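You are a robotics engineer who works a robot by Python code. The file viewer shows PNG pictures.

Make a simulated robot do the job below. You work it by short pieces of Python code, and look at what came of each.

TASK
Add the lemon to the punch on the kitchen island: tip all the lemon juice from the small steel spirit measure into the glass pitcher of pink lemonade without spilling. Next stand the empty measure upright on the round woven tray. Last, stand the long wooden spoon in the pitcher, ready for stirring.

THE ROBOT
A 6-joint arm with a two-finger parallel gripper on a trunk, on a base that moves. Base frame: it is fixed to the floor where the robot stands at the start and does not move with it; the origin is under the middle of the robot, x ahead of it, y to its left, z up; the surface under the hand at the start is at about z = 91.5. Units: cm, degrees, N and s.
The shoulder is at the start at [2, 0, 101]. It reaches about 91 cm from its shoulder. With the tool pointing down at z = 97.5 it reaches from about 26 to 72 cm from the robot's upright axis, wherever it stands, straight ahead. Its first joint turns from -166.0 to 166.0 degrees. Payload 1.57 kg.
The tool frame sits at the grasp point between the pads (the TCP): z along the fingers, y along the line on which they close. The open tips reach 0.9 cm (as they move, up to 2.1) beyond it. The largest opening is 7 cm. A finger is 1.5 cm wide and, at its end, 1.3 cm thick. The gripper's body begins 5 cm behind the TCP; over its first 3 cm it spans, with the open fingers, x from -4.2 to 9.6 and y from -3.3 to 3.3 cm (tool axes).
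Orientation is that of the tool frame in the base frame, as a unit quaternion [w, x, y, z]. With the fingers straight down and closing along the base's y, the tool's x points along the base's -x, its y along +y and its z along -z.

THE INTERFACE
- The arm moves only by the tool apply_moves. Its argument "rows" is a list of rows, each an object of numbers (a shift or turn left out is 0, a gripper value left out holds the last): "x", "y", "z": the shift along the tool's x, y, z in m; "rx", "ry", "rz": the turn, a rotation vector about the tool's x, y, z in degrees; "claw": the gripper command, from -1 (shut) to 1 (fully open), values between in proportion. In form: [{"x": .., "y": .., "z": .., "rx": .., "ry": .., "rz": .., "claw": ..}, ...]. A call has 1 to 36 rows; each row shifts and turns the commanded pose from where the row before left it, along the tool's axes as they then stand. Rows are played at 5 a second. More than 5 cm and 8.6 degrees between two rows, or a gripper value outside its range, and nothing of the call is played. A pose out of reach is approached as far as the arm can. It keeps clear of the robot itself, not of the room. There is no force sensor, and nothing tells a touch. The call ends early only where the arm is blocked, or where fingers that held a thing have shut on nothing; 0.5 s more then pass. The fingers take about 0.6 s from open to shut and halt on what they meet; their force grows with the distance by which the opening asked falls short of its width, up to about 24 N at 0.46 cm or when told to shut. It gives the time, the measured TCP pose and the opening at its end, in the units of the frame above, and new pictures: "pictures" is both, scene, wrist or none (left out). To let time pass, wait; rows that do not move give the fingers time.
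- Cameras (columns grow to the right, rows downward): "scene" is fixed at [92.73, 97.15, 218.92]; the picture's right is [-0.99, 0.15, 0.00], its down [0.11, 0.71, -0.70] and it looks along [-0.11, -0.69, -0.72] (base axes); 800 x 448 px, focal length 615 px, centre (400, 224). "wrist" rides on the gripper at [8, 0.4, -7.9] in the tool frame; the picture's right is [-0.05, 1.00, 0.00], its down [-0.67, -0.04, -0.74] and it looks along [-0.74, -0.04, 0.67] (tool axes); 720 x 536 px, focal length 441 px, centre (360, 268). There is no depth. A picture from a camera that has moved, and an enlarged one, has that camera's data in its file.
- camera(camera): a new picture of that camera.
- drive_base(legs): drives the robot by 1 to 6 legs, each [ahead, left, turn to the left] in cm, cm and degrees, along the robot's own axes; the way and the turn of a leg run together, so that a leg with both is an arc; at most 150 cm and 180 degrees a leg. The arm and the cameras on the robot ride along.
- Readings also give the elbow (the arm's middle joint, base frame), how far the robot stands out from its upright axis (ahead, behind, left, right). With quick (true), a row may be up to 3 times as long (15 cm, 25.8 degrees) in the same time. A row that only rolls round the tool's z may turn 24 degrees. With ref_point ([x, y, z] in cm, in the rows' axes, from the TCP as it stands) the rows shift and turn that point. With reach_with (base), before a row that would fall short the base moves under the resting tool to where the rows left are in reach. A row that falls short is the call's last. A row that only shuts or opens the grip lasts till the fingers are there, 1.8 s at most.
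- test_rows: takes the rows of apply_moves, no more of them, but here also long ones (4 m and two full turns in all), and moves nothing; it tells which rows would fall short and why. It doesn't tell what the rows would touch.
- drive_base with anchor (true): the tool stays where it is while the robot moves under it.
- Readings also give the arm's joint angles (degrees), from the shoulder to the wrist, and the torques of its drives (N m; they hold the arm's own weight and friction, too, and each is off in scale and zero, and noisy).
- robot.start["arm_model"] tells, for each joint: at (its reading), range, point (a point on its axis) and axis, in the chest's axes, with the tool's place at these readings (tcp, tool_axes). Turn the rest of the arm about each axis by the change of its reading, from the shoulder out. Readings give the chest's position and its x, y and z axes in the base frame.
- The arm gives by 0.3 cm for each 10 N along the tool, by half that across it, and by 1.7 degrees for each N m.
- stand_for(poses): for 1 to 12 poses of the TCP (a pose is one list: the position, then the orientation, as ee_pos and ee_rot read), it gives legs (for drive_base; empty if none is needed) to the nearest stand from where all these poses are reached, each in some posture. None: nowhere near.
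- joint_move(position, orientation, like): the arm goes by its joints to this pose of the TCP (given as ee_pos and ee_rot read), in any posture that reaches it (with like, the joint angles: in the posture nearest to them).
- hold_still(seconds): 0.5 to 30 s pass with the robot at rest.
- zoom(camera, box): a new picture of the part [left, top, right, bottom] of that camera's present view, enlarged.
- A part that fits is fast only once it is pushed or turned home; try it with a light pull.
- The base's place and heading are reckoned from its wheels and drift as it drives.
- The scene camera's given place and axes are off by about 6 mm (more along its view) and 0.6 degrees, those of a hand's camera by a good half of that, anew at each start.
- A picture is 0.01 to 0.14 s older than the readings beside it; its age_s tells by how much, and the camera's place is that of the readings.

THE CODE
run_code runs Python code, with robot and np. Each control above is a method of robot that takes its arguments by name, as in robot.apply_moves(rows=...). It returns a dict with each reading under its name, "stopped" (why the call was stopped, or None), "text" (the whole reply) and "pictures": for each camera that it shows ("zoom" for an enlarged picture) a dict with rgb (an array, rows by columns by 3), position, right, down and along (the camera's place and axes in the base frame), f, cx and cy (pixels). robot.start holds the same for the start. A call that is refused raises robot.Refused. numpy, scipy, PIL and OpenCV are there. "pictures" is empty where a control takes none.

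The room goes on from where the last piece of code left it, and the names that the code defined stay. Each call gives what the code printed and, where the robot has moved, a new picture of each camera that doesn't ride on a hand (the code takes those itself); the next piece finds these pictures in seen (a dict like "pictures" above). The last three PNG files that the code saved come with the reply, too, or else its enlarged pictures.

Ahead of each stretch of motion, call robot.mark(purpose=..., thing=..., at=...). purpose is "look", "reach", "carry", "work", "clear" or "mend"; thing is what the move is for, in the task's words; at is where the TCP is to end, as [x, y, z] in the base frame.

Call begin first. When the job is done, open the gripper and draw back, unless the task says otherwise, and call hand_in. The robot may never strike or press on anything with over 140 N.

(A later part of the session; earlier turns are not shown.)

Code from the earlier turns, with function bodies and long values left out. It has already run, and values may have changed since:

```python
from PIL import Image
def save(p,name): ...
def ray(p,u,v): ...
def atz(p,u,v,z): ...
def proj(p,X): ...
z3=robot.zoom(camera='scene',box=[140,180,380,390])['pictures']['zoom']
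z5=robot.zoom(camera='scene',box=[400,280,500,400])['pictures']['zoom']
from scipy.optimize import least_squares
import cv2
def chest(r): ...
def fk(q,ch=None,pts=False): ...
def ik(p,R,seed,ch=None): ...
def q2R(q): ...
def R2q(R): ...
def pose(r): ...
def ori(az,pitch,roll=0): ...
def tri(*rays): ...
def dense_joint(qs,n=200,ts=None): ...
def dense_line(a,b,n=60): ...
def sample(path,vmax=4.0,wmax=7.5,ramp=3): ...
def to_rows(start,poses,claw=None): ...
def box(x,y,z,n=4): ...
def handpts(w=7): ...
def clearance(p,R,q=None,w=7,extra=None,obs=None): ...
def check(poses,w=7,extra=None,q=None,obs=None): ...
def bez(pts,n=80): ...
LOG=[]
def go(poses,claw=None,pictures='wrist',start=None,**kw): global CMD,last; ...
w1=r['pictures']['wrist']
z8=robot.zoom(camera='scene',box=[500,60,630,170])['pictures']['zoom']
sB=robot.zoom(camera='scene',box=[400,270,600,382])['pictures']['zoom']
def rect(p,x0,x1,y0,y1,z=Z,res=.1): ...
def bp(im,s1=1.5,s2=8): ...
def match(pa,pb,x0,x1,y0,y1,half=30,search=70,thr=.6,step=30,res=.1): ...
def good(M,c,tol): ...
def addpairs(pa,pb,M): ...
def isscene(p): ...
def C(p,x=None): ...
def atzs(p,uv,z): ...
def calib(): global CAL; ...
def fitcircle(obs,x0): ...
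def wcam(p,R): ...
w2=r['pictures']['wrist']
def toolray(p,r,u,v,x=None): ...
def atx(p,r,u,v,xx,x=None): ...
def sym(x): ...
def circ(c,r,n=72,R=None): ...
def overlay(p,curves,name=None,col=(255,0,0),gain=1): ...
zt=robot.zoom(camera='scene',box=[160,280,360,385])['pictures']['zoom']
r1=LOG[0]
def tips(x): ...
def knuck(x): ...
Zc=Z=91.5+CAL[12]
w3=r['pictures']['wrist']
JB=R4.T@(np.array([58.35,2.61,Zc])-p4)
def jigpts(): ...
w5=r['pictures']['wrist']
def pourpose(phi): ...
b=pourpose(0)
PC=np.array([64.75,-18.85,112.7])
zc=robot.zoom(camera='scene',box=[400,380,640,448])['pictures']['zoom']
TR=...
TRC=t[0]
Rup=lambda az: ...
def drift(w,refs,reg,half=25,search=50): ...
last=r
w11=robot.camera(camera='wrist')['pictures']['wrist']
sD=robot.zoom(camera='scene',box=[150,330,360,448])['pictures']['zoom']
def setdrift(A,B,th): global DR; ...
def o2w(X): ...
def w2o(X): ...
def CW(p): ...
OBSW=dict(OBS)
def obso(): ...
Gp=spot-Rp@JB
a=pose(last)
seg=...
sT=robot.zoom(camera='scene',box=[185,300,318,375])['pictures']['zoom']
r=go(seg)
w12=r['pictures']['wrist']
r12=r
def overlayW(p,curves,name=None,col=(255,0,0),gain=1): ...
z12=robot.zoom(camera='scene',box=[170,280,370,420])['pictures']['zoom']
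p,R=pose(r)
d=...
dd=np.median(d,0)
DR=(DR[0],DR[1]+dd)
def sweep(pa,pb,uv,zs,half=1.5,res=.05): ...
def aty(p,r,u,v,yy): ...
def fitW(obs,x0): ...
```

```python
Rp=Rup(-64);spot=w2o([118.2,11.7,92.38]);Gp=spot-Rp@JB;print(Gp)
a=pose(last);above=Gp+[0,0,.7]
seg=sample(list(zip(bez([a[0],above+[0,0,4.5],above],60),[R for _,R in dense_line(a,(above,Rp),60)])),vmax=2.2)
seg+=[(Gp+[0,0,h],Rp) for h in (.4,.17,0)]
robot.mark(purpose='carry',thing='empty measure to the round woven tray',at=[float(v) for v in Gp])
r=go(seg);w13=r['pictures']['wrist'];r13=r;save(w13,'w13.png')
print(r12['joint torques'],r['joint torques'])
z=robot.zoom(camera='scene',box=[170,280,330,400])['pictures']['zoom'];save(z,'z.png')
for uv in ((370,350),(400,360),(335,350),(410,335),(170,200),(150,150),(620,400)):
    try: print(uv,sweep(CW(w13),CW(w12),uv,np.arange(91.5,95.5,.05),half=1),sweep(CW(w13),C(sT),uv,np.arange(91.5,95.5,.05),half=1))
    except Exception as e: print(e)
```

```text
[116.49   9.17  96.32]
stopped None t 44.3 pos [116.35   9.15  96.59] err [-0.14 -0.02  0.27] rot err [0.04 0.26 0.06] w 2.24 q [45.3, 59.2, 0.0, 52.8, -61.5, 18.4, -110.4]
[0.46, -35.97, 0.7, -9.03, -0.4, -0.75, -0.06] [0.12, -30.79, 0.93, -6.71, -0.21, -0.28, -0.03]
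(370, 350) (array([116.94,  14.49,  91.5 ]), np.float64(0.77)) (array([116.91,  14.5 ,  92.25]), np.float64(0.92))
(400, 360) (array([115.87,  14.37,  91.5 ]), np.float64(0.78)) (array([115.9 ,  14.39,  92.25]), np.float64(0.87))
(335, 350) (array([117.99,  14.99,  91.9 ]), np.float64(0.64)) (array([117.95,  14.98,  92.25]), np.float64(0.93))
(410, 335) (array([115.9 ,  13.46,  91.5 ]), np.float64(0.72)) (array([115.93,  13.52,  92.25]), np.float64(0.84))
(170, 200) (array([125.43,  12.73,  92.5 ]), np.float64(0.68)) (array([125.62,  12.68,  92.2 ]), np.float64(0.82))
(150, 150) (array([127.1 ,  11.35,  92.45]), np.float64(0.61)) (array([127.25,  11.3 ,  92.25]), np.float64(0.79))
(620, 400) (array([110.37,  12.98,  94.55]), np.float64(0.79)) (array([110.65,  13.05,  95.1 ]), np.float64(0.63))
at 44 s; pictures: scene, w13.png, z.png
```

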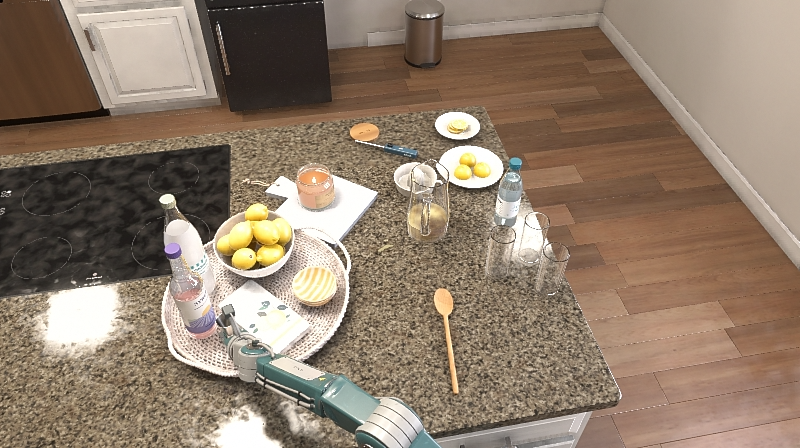

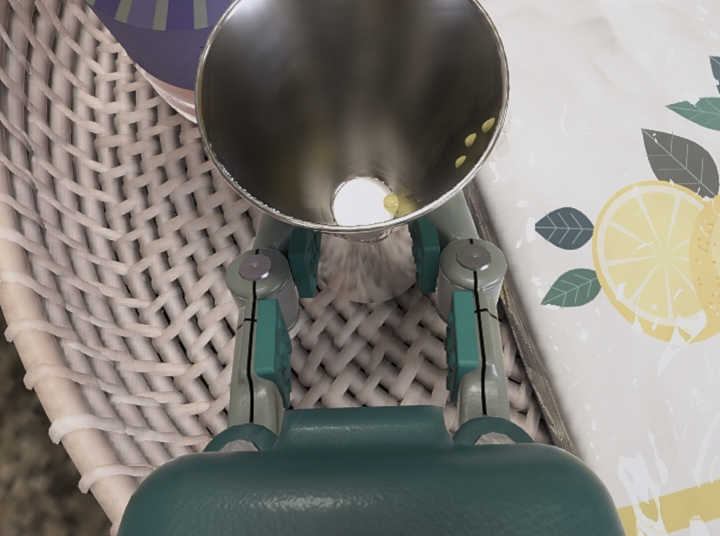

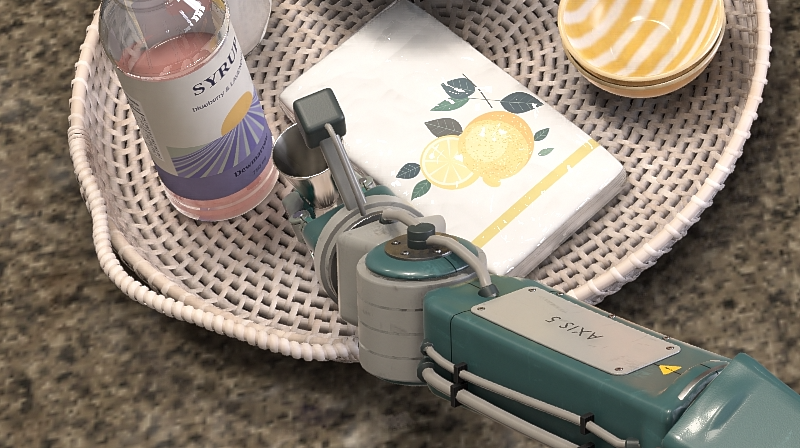

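```python
robot.mark(purpose='clear',thing='empty measure',at=[float(v) for v in Gp+[-3.5,7,8]])
r=robot.apply_moves(rows=[dict(claw=-.4),dict(claw=-.28),dict(claw=-.1),dict(claw=.15),dict(claw=.35)],pictures='wrist');last=r;LOG.append(r)
print(r['ee_pos'],r['gripper_width'],r['joint torques'],r['stopped'])
save(r['pictures']['wrist'],'w14.png')
zs1=robot.zoom(camera='scene',box=[425,355,485,400])['pictures']['zoom'];save(zs1,'zs1.png')
cz=C(z5)
print('tip',tri(ray(C(w3),135,186),ray(cz,370,32)),tri(ray(C(w2),210,134),ray(cz,370,32)))
print('neck',tri(ray(C(w3),25,442),ray(cz,383,135)),tri(ray(C(w5),186,425),ray(cz,383,135)))
for z in (92.1,92.3,92.5): print(z,'end',atz(cz,422,426,z),'w',atz(cz,411,410,z)-atz(cz,432,408,z),'mid',atz(cz,401,270,z),atz(C(w2),15,515,z),atz(C(w2),70,410,z),atz(C(w1),715,235,z))
```

```text
[116.39, 9.26, 96.28] 4.74 [0.96, -37.72, 1.05, -8.58, -0.31, -0.37, -0.06] None
tip (array([65.37,  3.75, 93.45]), [0.17, 0.17]) (array([65.43,  4.06, 93.85]), [0.16, 0.16])
neck (array([65.94, 11.79, 92.26]), [0.05, 0.05]) (array([65.97, 11.8 , 92.32]), [0.01, 0.01])
92.1 end [68.08 33.08 92.1 ] w [ 1.3  -0.06  0.  ] mid [66.99 22.13 92.1 ] [67.03 23.23 92.1 ] [66.87 18.4  92.1 ] [67.85 30.67 92.1 ]
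92.3 end [68.12 33.19 92.3 ] w [ 1.3  -0.06  0.  ] mid [67.03 22.25 92.3 ] [66.9  23.13 92.3 ] [66.75 18.34 92.3 ] [67.65 30.45 92.3 ]
92.5 end [68.16 33.29 92.5 ] w [ 1.3  -0.06  0.  ] mid [67.07 22.37 92.5 ] [66.78 23.02 92.5 ] [66.62 18.28 92.5 ] [67.44 30.24 92.5 ]
at 46 s; pictures: scene, w14.png, zs1.png
```

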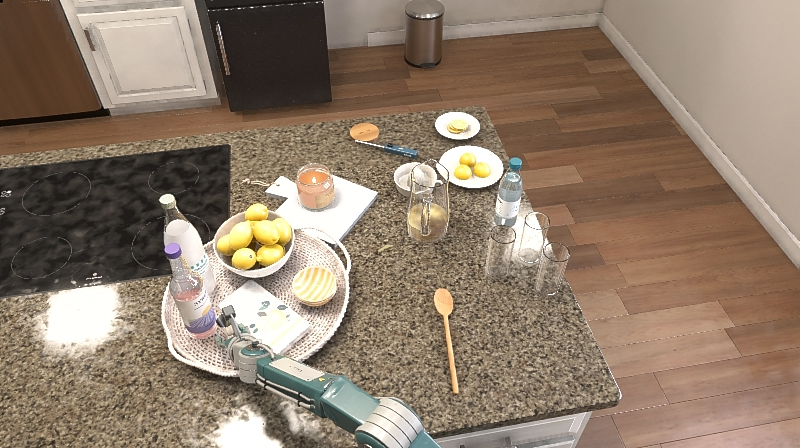

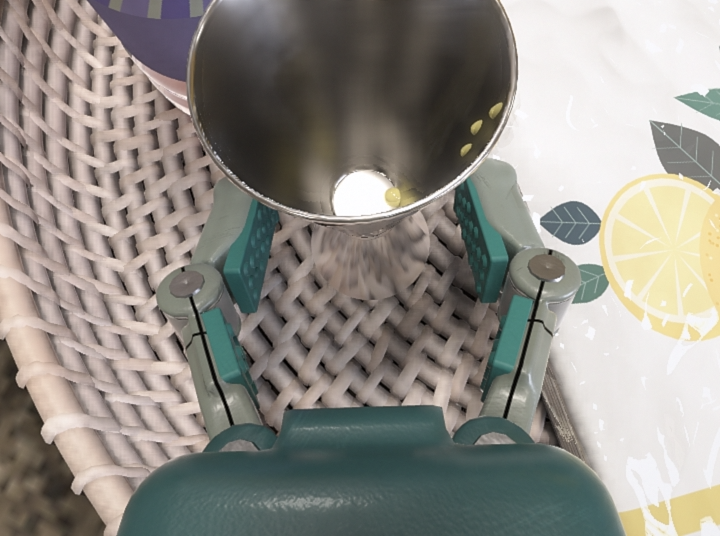

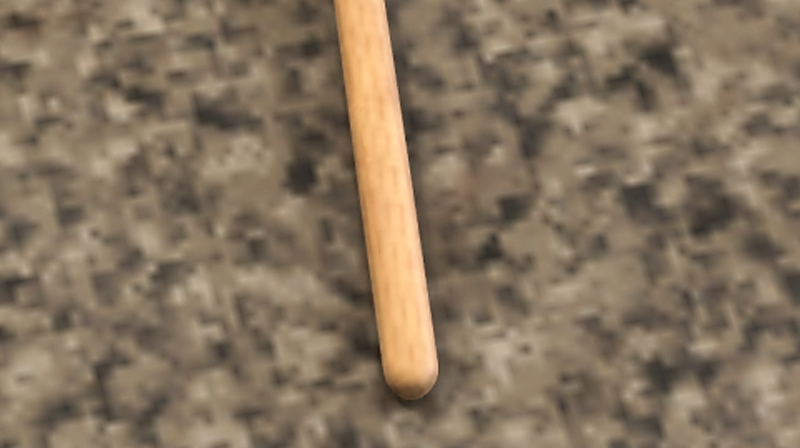

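```python
OBSW['jigger']=(118.2,11.7,2.2,101.4);OBSW['tray']=(112.2,-.46,23.5,96);OBS=obso()
END=np.array([68.1,33.2,92.2]);NECK=np.array([65.95,11.8,92.25])
def spoon_grasp(alpha=15,back=3.7,gap=.15):
    e,n=w2o(END),w2o(NECK);u=(n-e);u[2]=0;u/=np.linalg.norm(u)
    R=ori(np.degrees(np.arctan2(u[1],u[0])),90-alpha,180);g=e+u*back
    a=np.radians(alpha);zt_=Zc+gap+2.1*np.cos(a)+.75*np.sin(a)
    return g-R[:,2]*(zt_-g[2])/np.cos(a),R
Gs,Rs=spoon_grasp();pres=Gs-Rs[:,2]*6
qs,e=ik(pres,Rs,[85,30,0,110,0,30,0]);print(Gs,qs,e)
a=pose(last);qa=np.array(last['joint angles']);qa,_=ik(*a,qa)
b1=a[0]-a[1][:,2]*4+[0,0,1.5];q1,_=ik(b1,a[1],qa)
b2=a[0]-a[1][:,2]*9+[0,0,3.5];q2,_=ik(b2,a[1],qa)
qm=(q2+qs)/2;pm,Rm=fk(qm);qm,_=ik(np.array([pm[0],pm[1],107]),Rm,qm)
seg=sample(dense_joint([qa,q1,q2,qm,qs],300,ts=[0,.6,1.3,3.6,6]),vmax=4,wmax=8.2)
check(seg,w=4.7)
print(robot.test_rows(rows=to_rows(a,seg))['text'])
TIPt=Rs.T@(w2o([65.3,3.5,93.3])-Gs);print(TIPt)
pc=w2o(PC);print(pc)
for az in (-100,-105,-110):
  for tilt,s,zz in ((45,0,117),(38,0,113),(28,2.5,103),(22,4.3,92.8)):
    R=ori(az,15-tilt,0);h=np.array([np.cos(np.radians(az)),np.sin(np.radians(az)),0])
    p=np.r_[pc[:2],zz]+h*s-R@TIPt
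    print(az,tilt,p,*ik(p,R,[88,55,0,50,-150,30,-30]))
```

```text
[66.38 27.7  94.07] [ 81.92   5.73   0.   120.77  -5.77  38.97  18.25] 1.6637031886408848e-14
[116.09   9.84  96.94] [  45.   57.   56.  -65.   18. -106.] e0.00 ('tray', -0.8)
[115.38  11.26  98.54] [  45.   53.   62.  -69.   18. -102.] e0.00 ('jigger', 0.2)
[114.44  13.6  101.09] [ 44.  47.  69. -72.  18. -99.] e0.00 ('jigger', 1.6)
[113.23  16.06 103.95] [ 43.  41.  75. -73.  19. -97.] e0.00 ('trayhandle', 4.2)
[110.43  16.6  105.88] [ 44.  36.  79. -72.  20. -93.] e0.00 ('jigger', 6.6)
[107.83  16.2  106.68] [ 45.  34.  82. -68.  22. -89.] e0.00 ('jigger', 7.5)
[105.38  15.7  107.16] [ 47.  32.  83. -65.  23. -85.] e0.00 ('tray', 8.4)
[103.    15.25 107.46] [ 48.  31.  84. -62.  25. -81.] e0.00 ('tray', 8.3)
[100.69  14.86 107.65] [ 50.  29.  85. -58.  26. -77.] e0.00 ('tray', 8.2)
[ 98.43  14.56 107.75] [ 51.  28.  87. -55.  27. -74.] e0.00 ('tray', 8.1)
[ 96.23  14.37 107.78] [ 53.  27.  88. -52.  28. -70.] e0.00 ('tray', 7.9)
[ 94.09  14.28 107.75] [ 55.  26.  89. -48.  29. -66.] e0.00 ('tray', 8.1)
[ 92.01  14.31 107.67] [ 56.  25.  90. -45.  31. -62.] e0.00 ('tray', 8.5)
[ 89.98  14.44 107.55] [ 58.  24.  91. -42.  32. -58.] e0.00 ('tray', 9.1)
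[ 88.02  14.7  107.4 ] [ 59.  23.  92. -39.  33. -54.] e0.00 ('tray', 9.9)
[ 86.11  15.1  107.2 ] [ 61.  21.  93. -36.  33. -50.] e0.00 ('tray', 10.8)
[ 84.24  15.66 106.95] [ 63.  20.  95. -33.  34. -45.] e0.00 ('counter', 11.1)
[ 82.43  16.35 106.65] [ 64.  19.  97. -31.  35. -41.] e0.00 ('counter', 10.9)
[ 80.69  17.13 106.28] [ 66.  17.  99. -28.  35. -36.] e0.00 ('counter', 10.5)
[ 79.02  17.98 105.87] [ 67.  16. 101. -26.  36. -31.] e0.00 ('counter', 10.2)
[ 77.43  18.91 105.41] [ 69.  15. 102. -23.  36. -26.] e0.00 ('counter', 9.9)
[ 75.91  19.9  104.91] [ 70.  14. 104. -21.  37. -22.] e0.00 ('counter', 9.5)
[ 74.46  20.96 104.36] [ 72.  13. 106. -19.  37. -17.] e0.00 ('counter', 9.1)
[ 73.09  22.07 103.78] [ 73.  11. 108. -16.  38. -12.] e0.00 ('counter', 8.8)
[ 71.78  23.23 103.16] [ 75.  10. 111. -14.  38.  -7.] e0.00 ('counter', 8.4)
[ 70.55  24.44 102.51] [ 76.   9. 113. -12.  38.  -1.] e0.00 ('counter', 7.9)
[ 69.38  25.69 101.83] [ 78.   8. 115. -10.  39.   4.] e0.00 ('counter', 7.5)
[ 68.28  26.98 101.13] [ 79.   7. 117.  -9.  39.   9.] e0.00 ('counter', 7.0)
[ 67.34  28.16 100.47] [ 81.   6. 119.  -7.  39.  14.] e0.00 ('counter', 6.5)
[ 66.78  28.92 100.04] [ 82.   6. 120.  -6.  39.  17.] e0.00 ('counter', 6.2)
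[66.55 29.24 99.86] [ 82.   6. 121.  -6.  39.  18.] e0.00 ('counter', 6.0)
every row is in reach
[-25.53   0.18   7.63]
[ 62.83 -21.14 112.7 ]
-100 45 [ 66.38  -2.09 135.29] [  82.51   32.5     0.     69.37 -158.7    45.16  -24.2 ] 9.290996513671334e-14
-100 38 [ 65.97  -4.42 133.51] [  82.89   34.88    0.     64.94 -153.47   36.86  -28.53] 4.724337524256689e-14
-100 28 [ 64.87 -10.65 126.15] [  84.25   46.43    0.     51.55 -143.62   26.15  -37.04] 3.373299838211655e-14
-100 22 [ 64.12 -14.88 117.2 ] [  85.13   57.96    0.     41.23 -137.59   21.9   -42.08] 1.8607995853521256e-14
-105 45 [ 68.03  -2.47 135.29] [  79.68   34.68    0.     65.77 -149.92   47.22  -34.66] 3.499673334276609e-14
-105 38 [ 67.41  -4.76 133.51] [  80.21   37.07    0.     61.25 -143.04   39.59  -40.23] 5.6571603423048686e-14
-105 28 [ 65.78 -10.87 126.15] [  82.13   48.63    0.     47.55 -130.61   29.66  -50.73] 2.6662777067871922e-14
-105 22 [ 64.67 -15.01 117.2 ] [  83.38   60.4     0.     36.55 -122.88   25.57  -57.09] 4.787400213665872e-12
-110 45 [ 69.63  -2.99 135.29] [  77.08   37.77    0.     60.57 -142.11   49.67  -44.54] 4.783425385683565e-10
-110 38 [ 68.82  -5.22 133.51] [  77.74   40.21    0.     55.88 -134.04   42.83  -50.91] 3.726906000525821e-14
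-110 28 [ 66.66 -11.16 126.15] [  80.15   51.99    0.     41.37 -119.76   33.74  -62.77] 2.8109120823548773e-14
-110 22 [ 65.19 -15.2  117.2 ] [  81.74   64.65    0.     28.28 -109.79   29.76  -71.18] 1.5177873039450046e-11
at 46 s; pictures: scene
```

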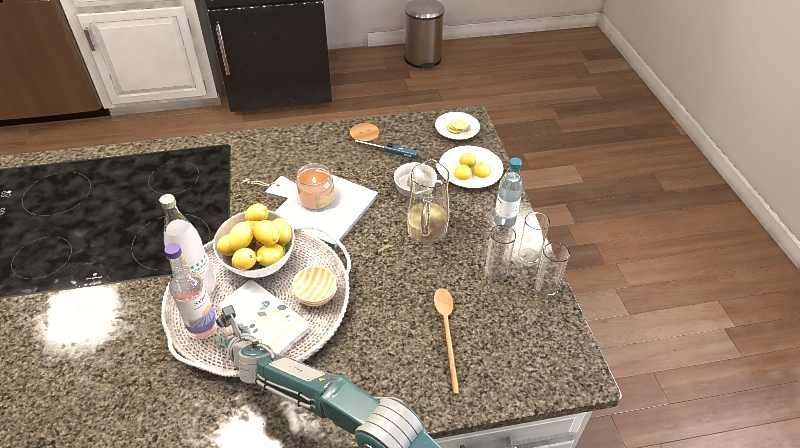

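```python
b1=a[0]-a[1][:,2]*4+[0,0,.6];q1,_=ik(b1,a[1],qa)
b2=a[0]-a[1][:,2]*9+[0,0,2];q2,_=ik(b2,a[1],qa)
qm=(q2+qs)/2;pm,Rm=fk(qm);qm,_=ik(np.array([pm[0]+1,21,105.5]),Rm,qm)
seg=sample(dense_joint([qa,q1,q2,qm,qs],300,ts=[0,.6,1.3,3.6,6]),vmax=4,wmax=8.3);n=len(seg);print(n)
print([clearance(p,R,None,4.7) for p,R in seg[:12]])
robot.mark(purpose='reach',thing='long wooden spoon',at=[float(v) for v in Gs])
r=go(seg,claw=[.35]*(n-8)+[.1]*8);w15=r['pictures']['wrist'];r15=r;save(w15,'w15.png')
z=robot.zoom(camera='scene',box=[170,280,330,400])['pictures']['zoom'];save(z,'z.png')
```

```text
31
[('tray', -0.9), ('jigger', 0.3), ('trayhandle', 1.3), ('trayhandle', 3.7), ('tray', 6.3), ('tray', 6.8), ('tray', 7.0), ('tray', 7.0), ('tray', 7.1), ('tray', 7.3), ('tray', 7.8), ('tray', 8.6)]
stopped None t 53.4 pos [66.78 28.93 99.75] err [ 0.23 -0.31 -0.11] rot err [ 0.09 -0.27 -0.01] w 3.85 q [81.9, 6.3, 0.0, 120.2, -5.3, 39.1, 17.9]
at 53 s; pictures: scene, w15.png, z.png
```

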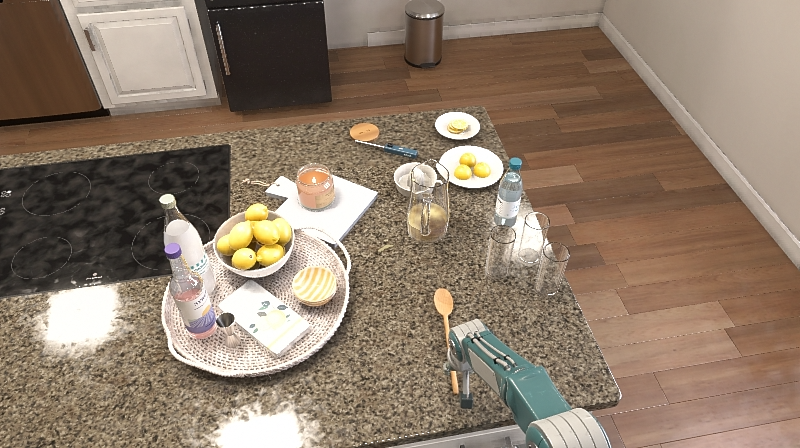

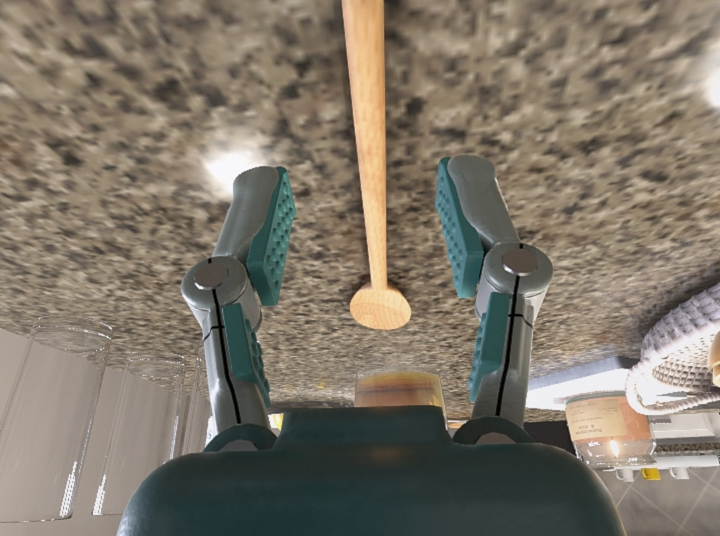

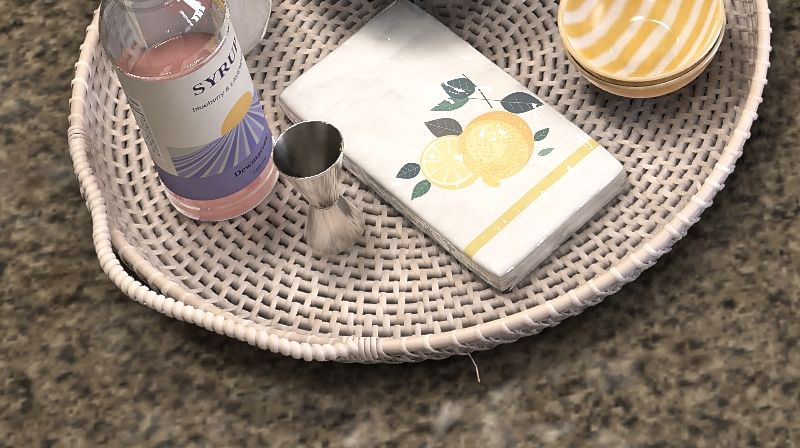

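```python
DR_tray=DR
D15=drift(w15,[z5,sB],(50,85,10,40),half=18,search=40)
print('pred',o2w(np.r_[D15[0],0])[:2]-D15[0])
# heading from the two far-apart patches
A1=np.array([131.8,22.8,0]);a1=w2o(A1)[:2]
v=a1-D15[0];w=A1[:2]-D15[1];th=np.arctan2(v[0]*w[1]-v[1]*w[0],v@w);print('heading',np.degrees(th))
setdrift(D15[0],D15[1],(th+D15[2])/2)
cw=CW(w15)
for z in (92.1,92.3): print([atz(cw,u,v,z) for u,v in ((363,3),(369,100),(375,200),(379,285))],np.linalg.norm(atz(cw,342,3,z)-atz(cw,384,1,z)))
print('tip',tri(ray(cw,381,329),ray(cz,370,32)))
Gs,Rs=spoon_grasp();print(Gs,o2w(Gs))
overlayW(w15,[np.linspace(END,NECK,30),circ([PC[0],PC[1],Zc],5.5,40)],'w15o.png');
```

```text
n 53 at [65.9  20.01] true-odo [1.1 2.1] rot 0.49 scale 0.9946717877252049
pred [1.48 2.32]
heading 0.7878650717331583
[array([67.87, 32.  , 92.1 ]), array([67.54, 28.25, 92.1 ]), array([66.97, 21.78, 92.1 ]), array([65.97, 11.37, 92.1 ])] 1.2848926086984112
[array([67.88, 32.12, 92.3 ]), array([67.56, 28.43, 92.3 ]), array([67.  , 22.06, 92.3 ]), array([66.01, 11.8 , 92.3 ])] 1.2656554931122264
tip (array([65.17,  3.35, 92.67]), [0.03, 0.03])
[66.77 27.91 94.07] [67.78 30.02 94.07]
at 53 s; pictures: w15o.png
```

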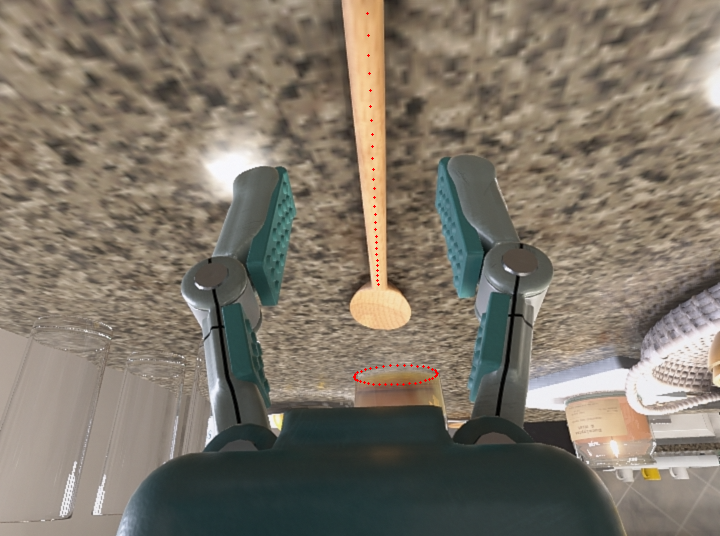

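```python
END=np.array([68.02,33.2,92.2]);Gs,Rs=spoon_grasp(gap=.13)
a=pose(last)
seg=sample(dense_line(a,(Gs,Rs)),vmax=1.8);n=len(seg)
robot.mark(purpose='reach',thing='long wooden spoon',at=[float(v) for v in Gs])
r=go(seg+[(Gs,Rs)]*3,claw=list(np.linspace(.1,-.25,n))+[-.45,-.65,-1]);w16=r['pictures']['wrist'];r16=r;save(w16,'w16.png')
print(r15['joint torques'],r['joint torques'])
z=robot.zoom(camera='scene',box=[400,320,530,430])['pictures']['zoom'];save(z,'z.png')
```

```text
stopped None t 56.5 pos [66.49 28.06 94.  ] err [-0.21  0.16 -0.05] rot err [-0.21  0.38 -0.35] w 1.2 q [81.9, 12.9, 0.0, 122.4, -8.1, 30.1, 20.7]
[0.64, -16.44, 1.36, -7.35, -0.18, -0.47, 0.0] [0.33, -17.69, 1.1, -6.35, -0.2, -0.63, 0.01]
at 57 s; pictures: scene, w16.png, z.png
```

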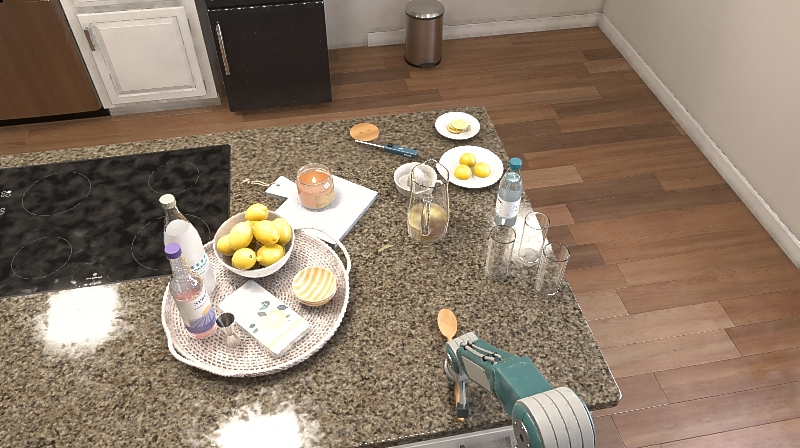

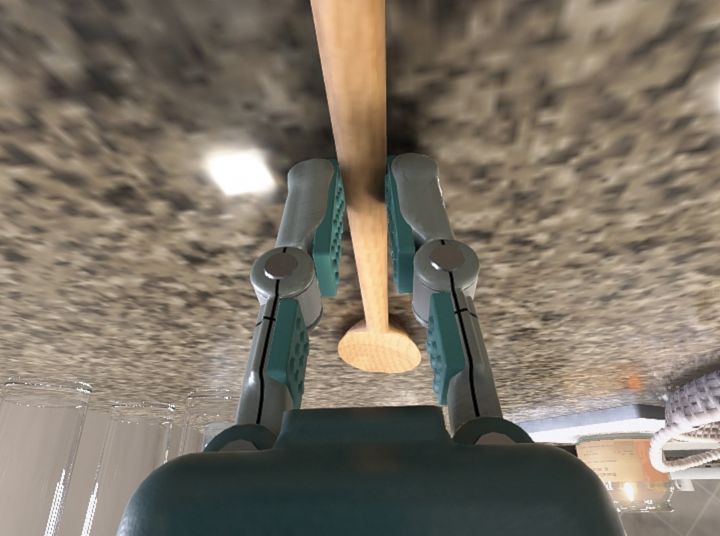

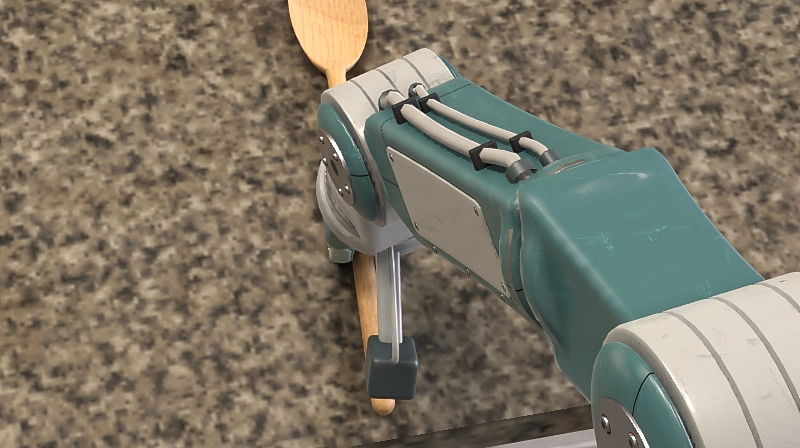

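```python
zA=robot.zoom(camera='scene',box=[400,295,530,430])['pictures']['zoom'];save(zA,'zA.png')
wq=robot.zoom(camera='wrist',box=[270,120,460,300])['pictures']['zoom'];Image.fromarray(np.clip(wq['rgb']*1.4,0,255).astype(np.uint8)).save('wq.png')
wr=robot.zoom(camera='wrist',box=[310,290,450,395])['pictures']['zoom'];save(wr,'wr.png')
print('end',atz(C(z),384,411,92.2),'neck',atz(C(z),335,72,92.25),tri(ray(C(z),335,72),ray(CW(w16),378,331)))
print('finger',atz(C(z),340,262,91.9),o2w(pose(r16)[0]))
print(r16['text'])
drift(w16,[z5,sB],(50,85,15,40),half=18,search=40)
print([atx(w16,r16,u,v,.75) for u,v in ((338,160),(388,157))])
```

```text
end [68.4  39.63 92.2 ] neck [66.44 18.12 92.25] (array([66.5 , 18.46, 92.77]), [0.05, 0.05])
finger [68.78 30.36 91.9 ] [67.5  30.17 94.  ]
time_s: 56.5
ee_pos: [66.49, 28.06, 94.0]
ee_rot: [0.086, 0.739, 0.66, -0.101]
gripper_width: 1.2
joint angles: [81.9, 12.9, 0.0, 122.4, -8.1, 30.1, 20.7]
joint torques: [0.33, -17.69, 1.1, -6.35, -0.2, -0.63, 0.01]
elbow: [63.58, 60.65, 135.64]
joints allow a turn about the tool's z of: [150.0, -190.0]
robot x, y, heading: [59.72, 72.22, -0.3]
stands out: [37.1, 37.0, 31.4, 46.9]
chest position: [59.81, 72.4, 100.9]
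chest axes: [[1.0, -0.0035, -0.0002], [0.0035, 1.0, 0.0007], [0.0002, -0.0007, 1.0]]
n 46 at [64.03 21.09] true-odo [1.18 2.42] rot 0.57 scale 0.9763383370620138
[array([ 0.75, -0.68,  1.76]), array([0.75, 0.62, 1.79])]
at 57 s; pictures: zA.png, wq.png, wr.png
```

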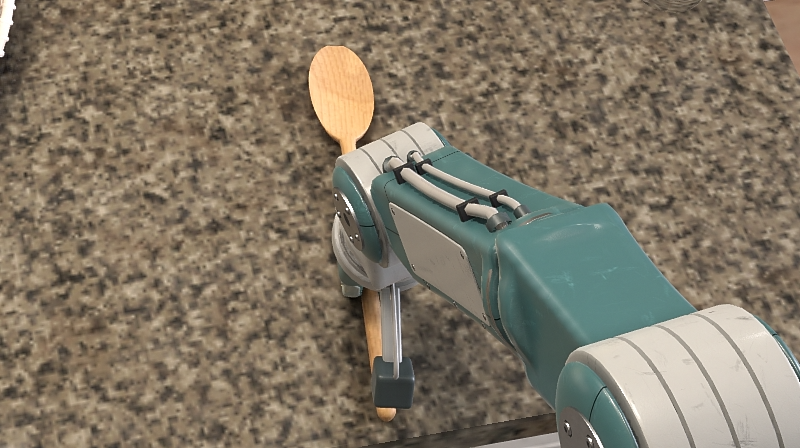

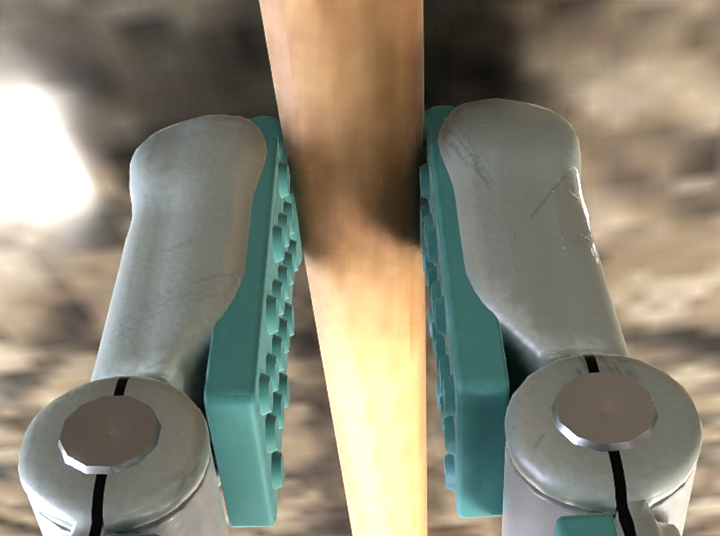

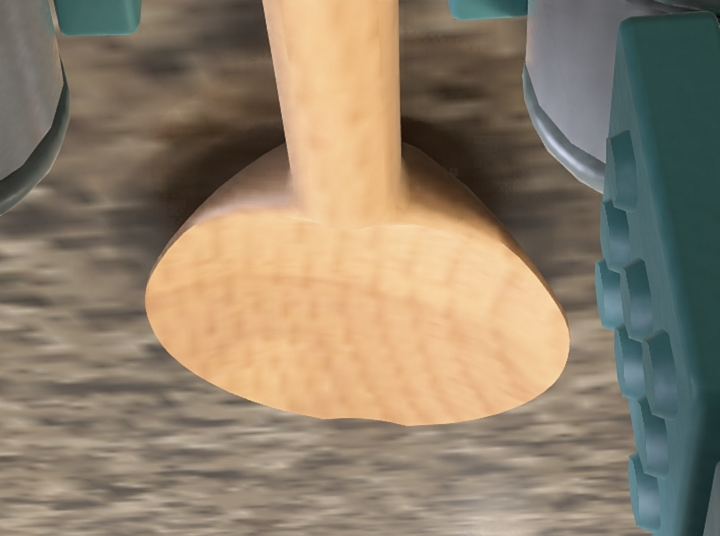

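```python
END=np.array([68.4,39.7,92.25]);NECK=np.array([66.46,18.25,92.35])
Gs,Rs=spoon_grasp(alpha=3,back=4.2,gap=.15);print(Gs,o2w(Gs))
a=pose(last)
path=list(zip(bez([a[0],a[0]+[0,.5,1.1],Gs+[0,-.5,1.3],Gs],60),[R for _,R in dense_line(a,(Gs,Rs),60)]))
seg=[a,a]+sample(path,vmax=1.8)
robot.mark(purpose='mend',thing='long wooden spoon',at=[float(v) for v in Gs])
r=go(seg,claw=-.25);w17=r['pictures']['wrist'];r17=r;save(w17,'w17.png')
print(r['joint torques'])
z=robot.zoom(camera='scene',box=[400,300,540,445])['pictures']['zoom'];save(z,'z.png')
drift(w17,[z5,sB,zc],(50,85,20,42),half=18,search=40);
```

```text
[67.08 33.5  93.98] [68.03 35.61 93.98]
stopped None t 58.7 pos [67.13 33.63 94.  ] err [0.05 0.13 0.02] rot err [ 0.06 -0.31  0.3 ] w 2.62 q [81.8, 10.3, 0.0, 124.8, -0.6, 41.9, 13.9]
[1.09, -16.59, 1.08, -6.29, -0.06, 0.0, -0.04]
n 43 at [63.43 25.29] true-odo [1.07 2.33] rot 0.62 scale 0.9860134404108108
at 59 s; pictures: scene, w17.png, z.png
```

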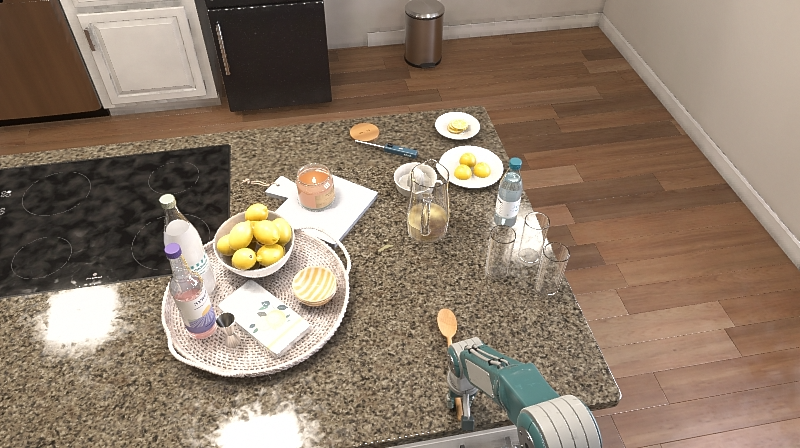

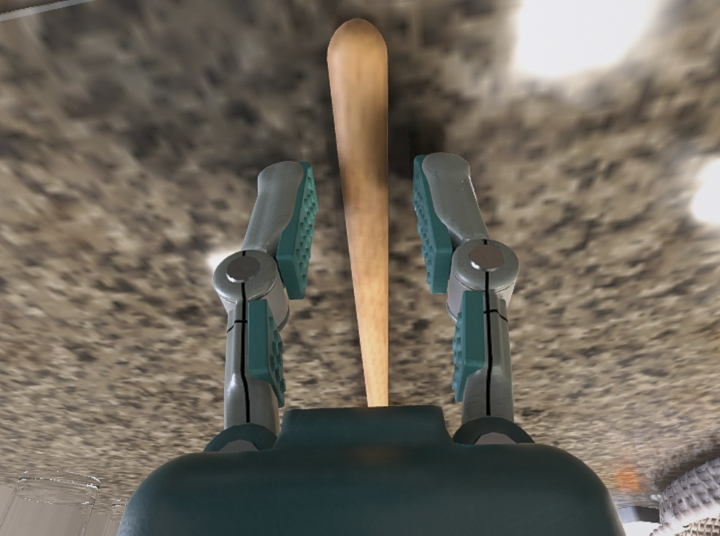

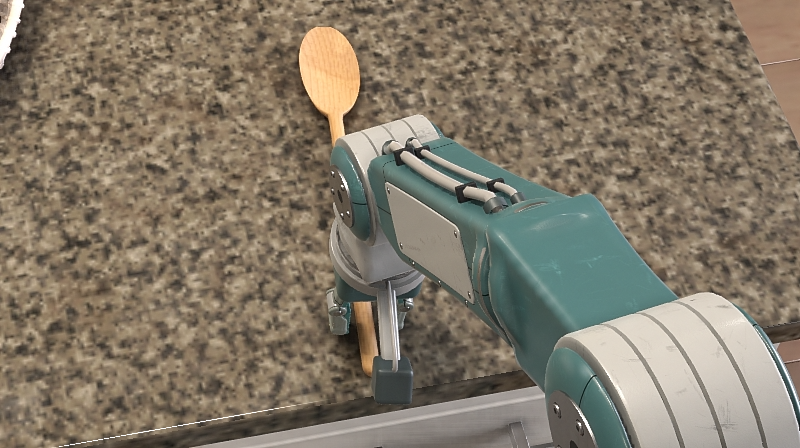

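```python
r=robot.apply_moves(rows=[dict(claw=-.5),dict(claw=-.69)],pictures='wrist');last=r;LOG.append(r);r18=r
print(r['time_s'],r['ee_pos'],r['gripper_width'],r['joint torques'],r['stopped'])
w18=r['pictures']['wrist'];save(w18,'w18.png')
z=robot.zoom(camera='scene',box=[400,300,540,445])['pictures']['zoom'];save(z,'z.png')
```

```text
59.9 [67.03, 33.53, 94.1] 1.25 [0.75, -16.8, 1.04, -6.35, -0.13, -0.04, -0.04] None
at 60 s; pictures: scene, w18.png, z.png
```

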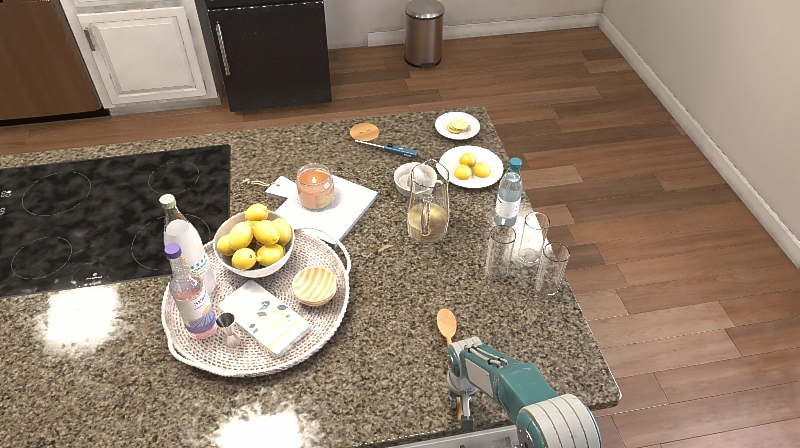

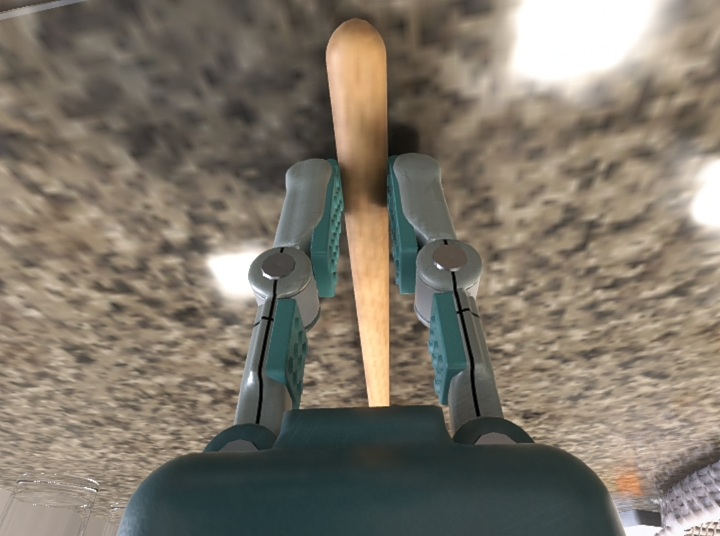

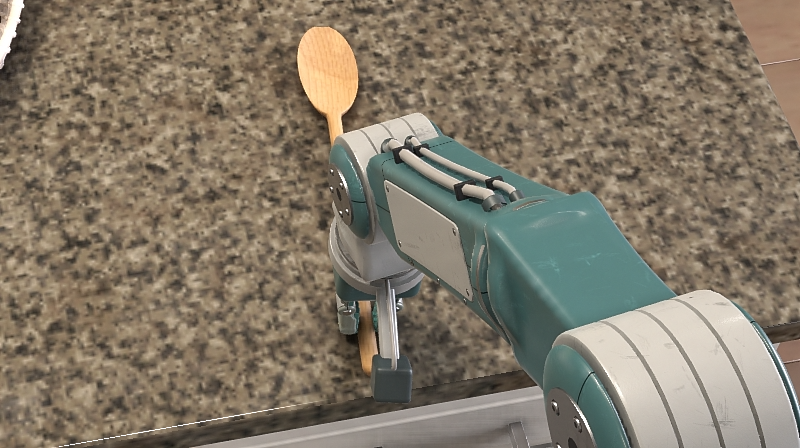

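```python
a=CMD
top=a[0]+[-.1,-1.2,4]
seg=sample([(p,a[1]) for p in bez([a[0],a[0]+[0,0,2.5],top])],vmax=1.3)
robot.mark(purpose='carry',thing='long wooden spoon into the pitcher',at=[65.5,-14,116])
r=go(seg,start=CMD);w19=r['pictures']['wrist'];r19=r;save(w19,'w19.png')
z19=robot.zoom(camera='scene',box=[400,290,540,435])['pictures']['zoom']
p18,R18=pose(r18)
def tool_of(Xw): return (w2o(Xw)-p18)@R18
tipw=atz(C(z),324,27,92.9);print(tipw)
SP=tool_of(np.array([[68.4,39.7,92.25],atz(C(z),334,116,92.35),tipw]));print(SP)
p,R=pose(r);overlayW(z19,[o2w(p+np.linspace(SP[0],SP[1],20)@R.T),o2w(p+np.linspace(SP[1],SP[2],8)@R.T)],'z.png');
```

```text
stopped None t 61.4 pos [66.89 32.25 97.93] err [-0.09 -0.05 -0.05] rot err [ 0.3 -0.4  0.3] w 1.25 q [82.3, 8.2, 0.0, 119.7, -0.4, 49.4, 13.3]
[65.64  9.95 92.9 ]
[[  4.17   0.07   1.65]
 [-17.46   0.05   2.61]
 [-25.7   -0.15   2.47]]
at 61 s; pictures: scene, w19.png, z.png
```

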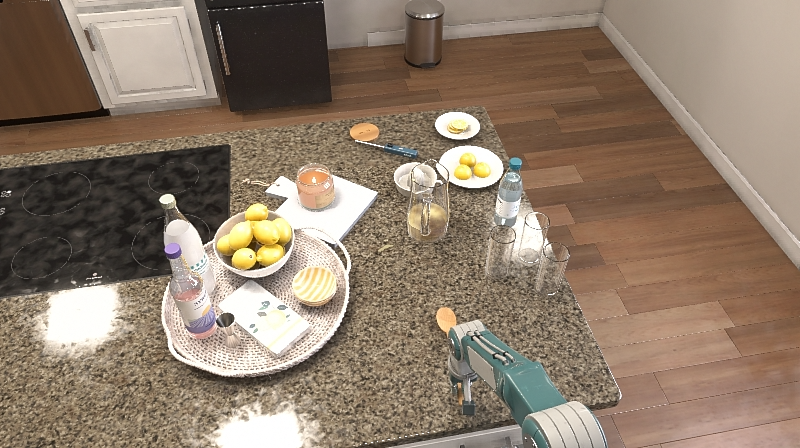

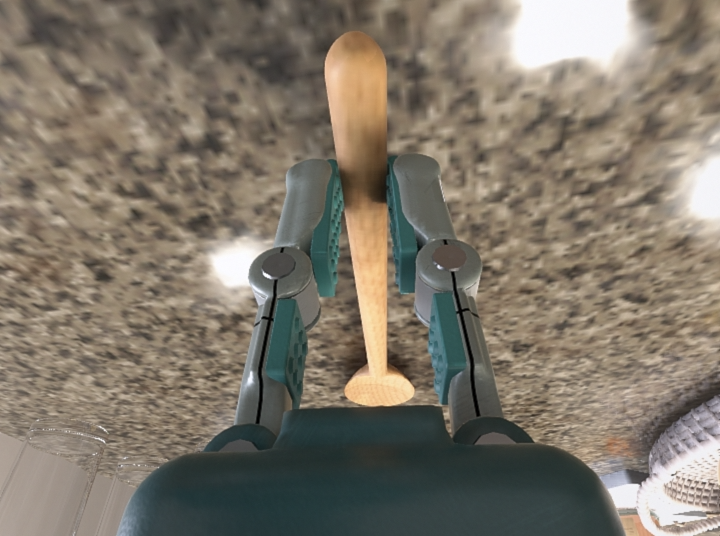

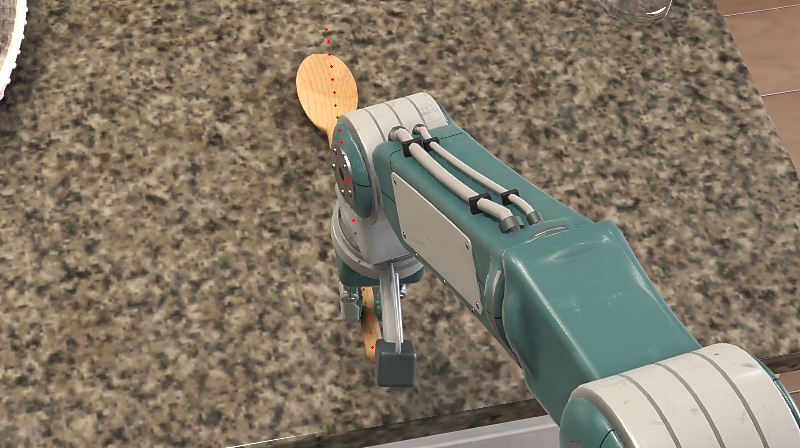

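```python
r=robot.apply_moves(rows=[dict(claw=-1)],pictures='wrist');last=r;LOG.append(r);r20=r
print(r['time_s'],r['ee_pos'],r['gripper_width'],r['joint torques'],r['stopped'])
w20=r['pictures']['wrist'];save(w20,'w20.png')
z20=robot.zoom(camera='scene',box=[400,290,540,435])['pictures']['zoom'];save(z20,'z.png')
```

```text
62.2 [66.93, 32.21, 97.93] 1.25 [0.77, -16.73, 0.92, -6.81, -0.12, -0.13, -0.03] None
at 62 s; pictures: scene, w20.png, z.png
```

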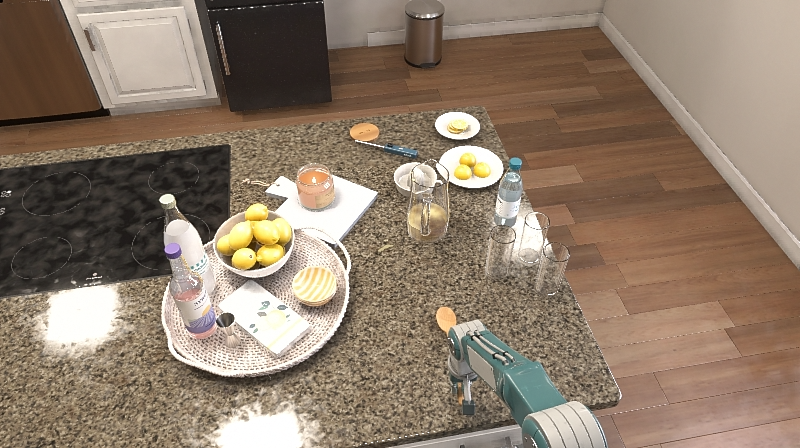

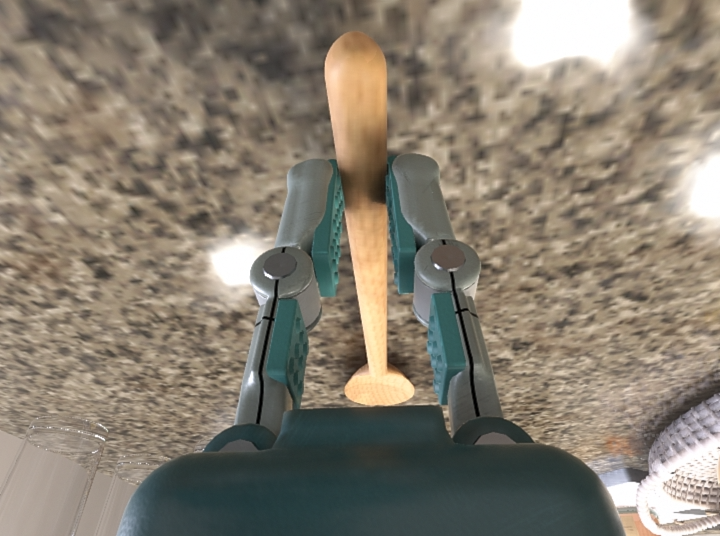

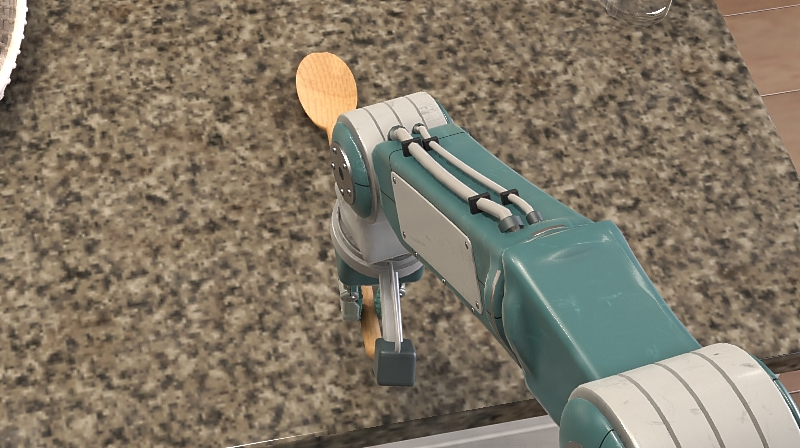

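```python
a=CMD
top=a[0]+[0,-.3,4]
seg=sample(dense_line(a,(top,a[1])),vmax=1.3)
r=go(seg,start=CMD);w21=r['pictures']['wrist'];r21=r;save(w21,'w21.png')
z21=robot.zoom(camera='scene',box=[400,280,540,425])['pictures']['zoom'];save(z21,'z.png')
```

```text
stopped None t 63.8 pos [ 66.83  32.02 102.12] err [-0.15  0.02  0.14] rot err [ 0.15 -0.23  0.3 ] w 1.25 q [82.2, 5.5, 0.0, 115.9, -0.5, 55.8, 13.4]
at 64 s; pictures: scene, w21.png, z.png
```

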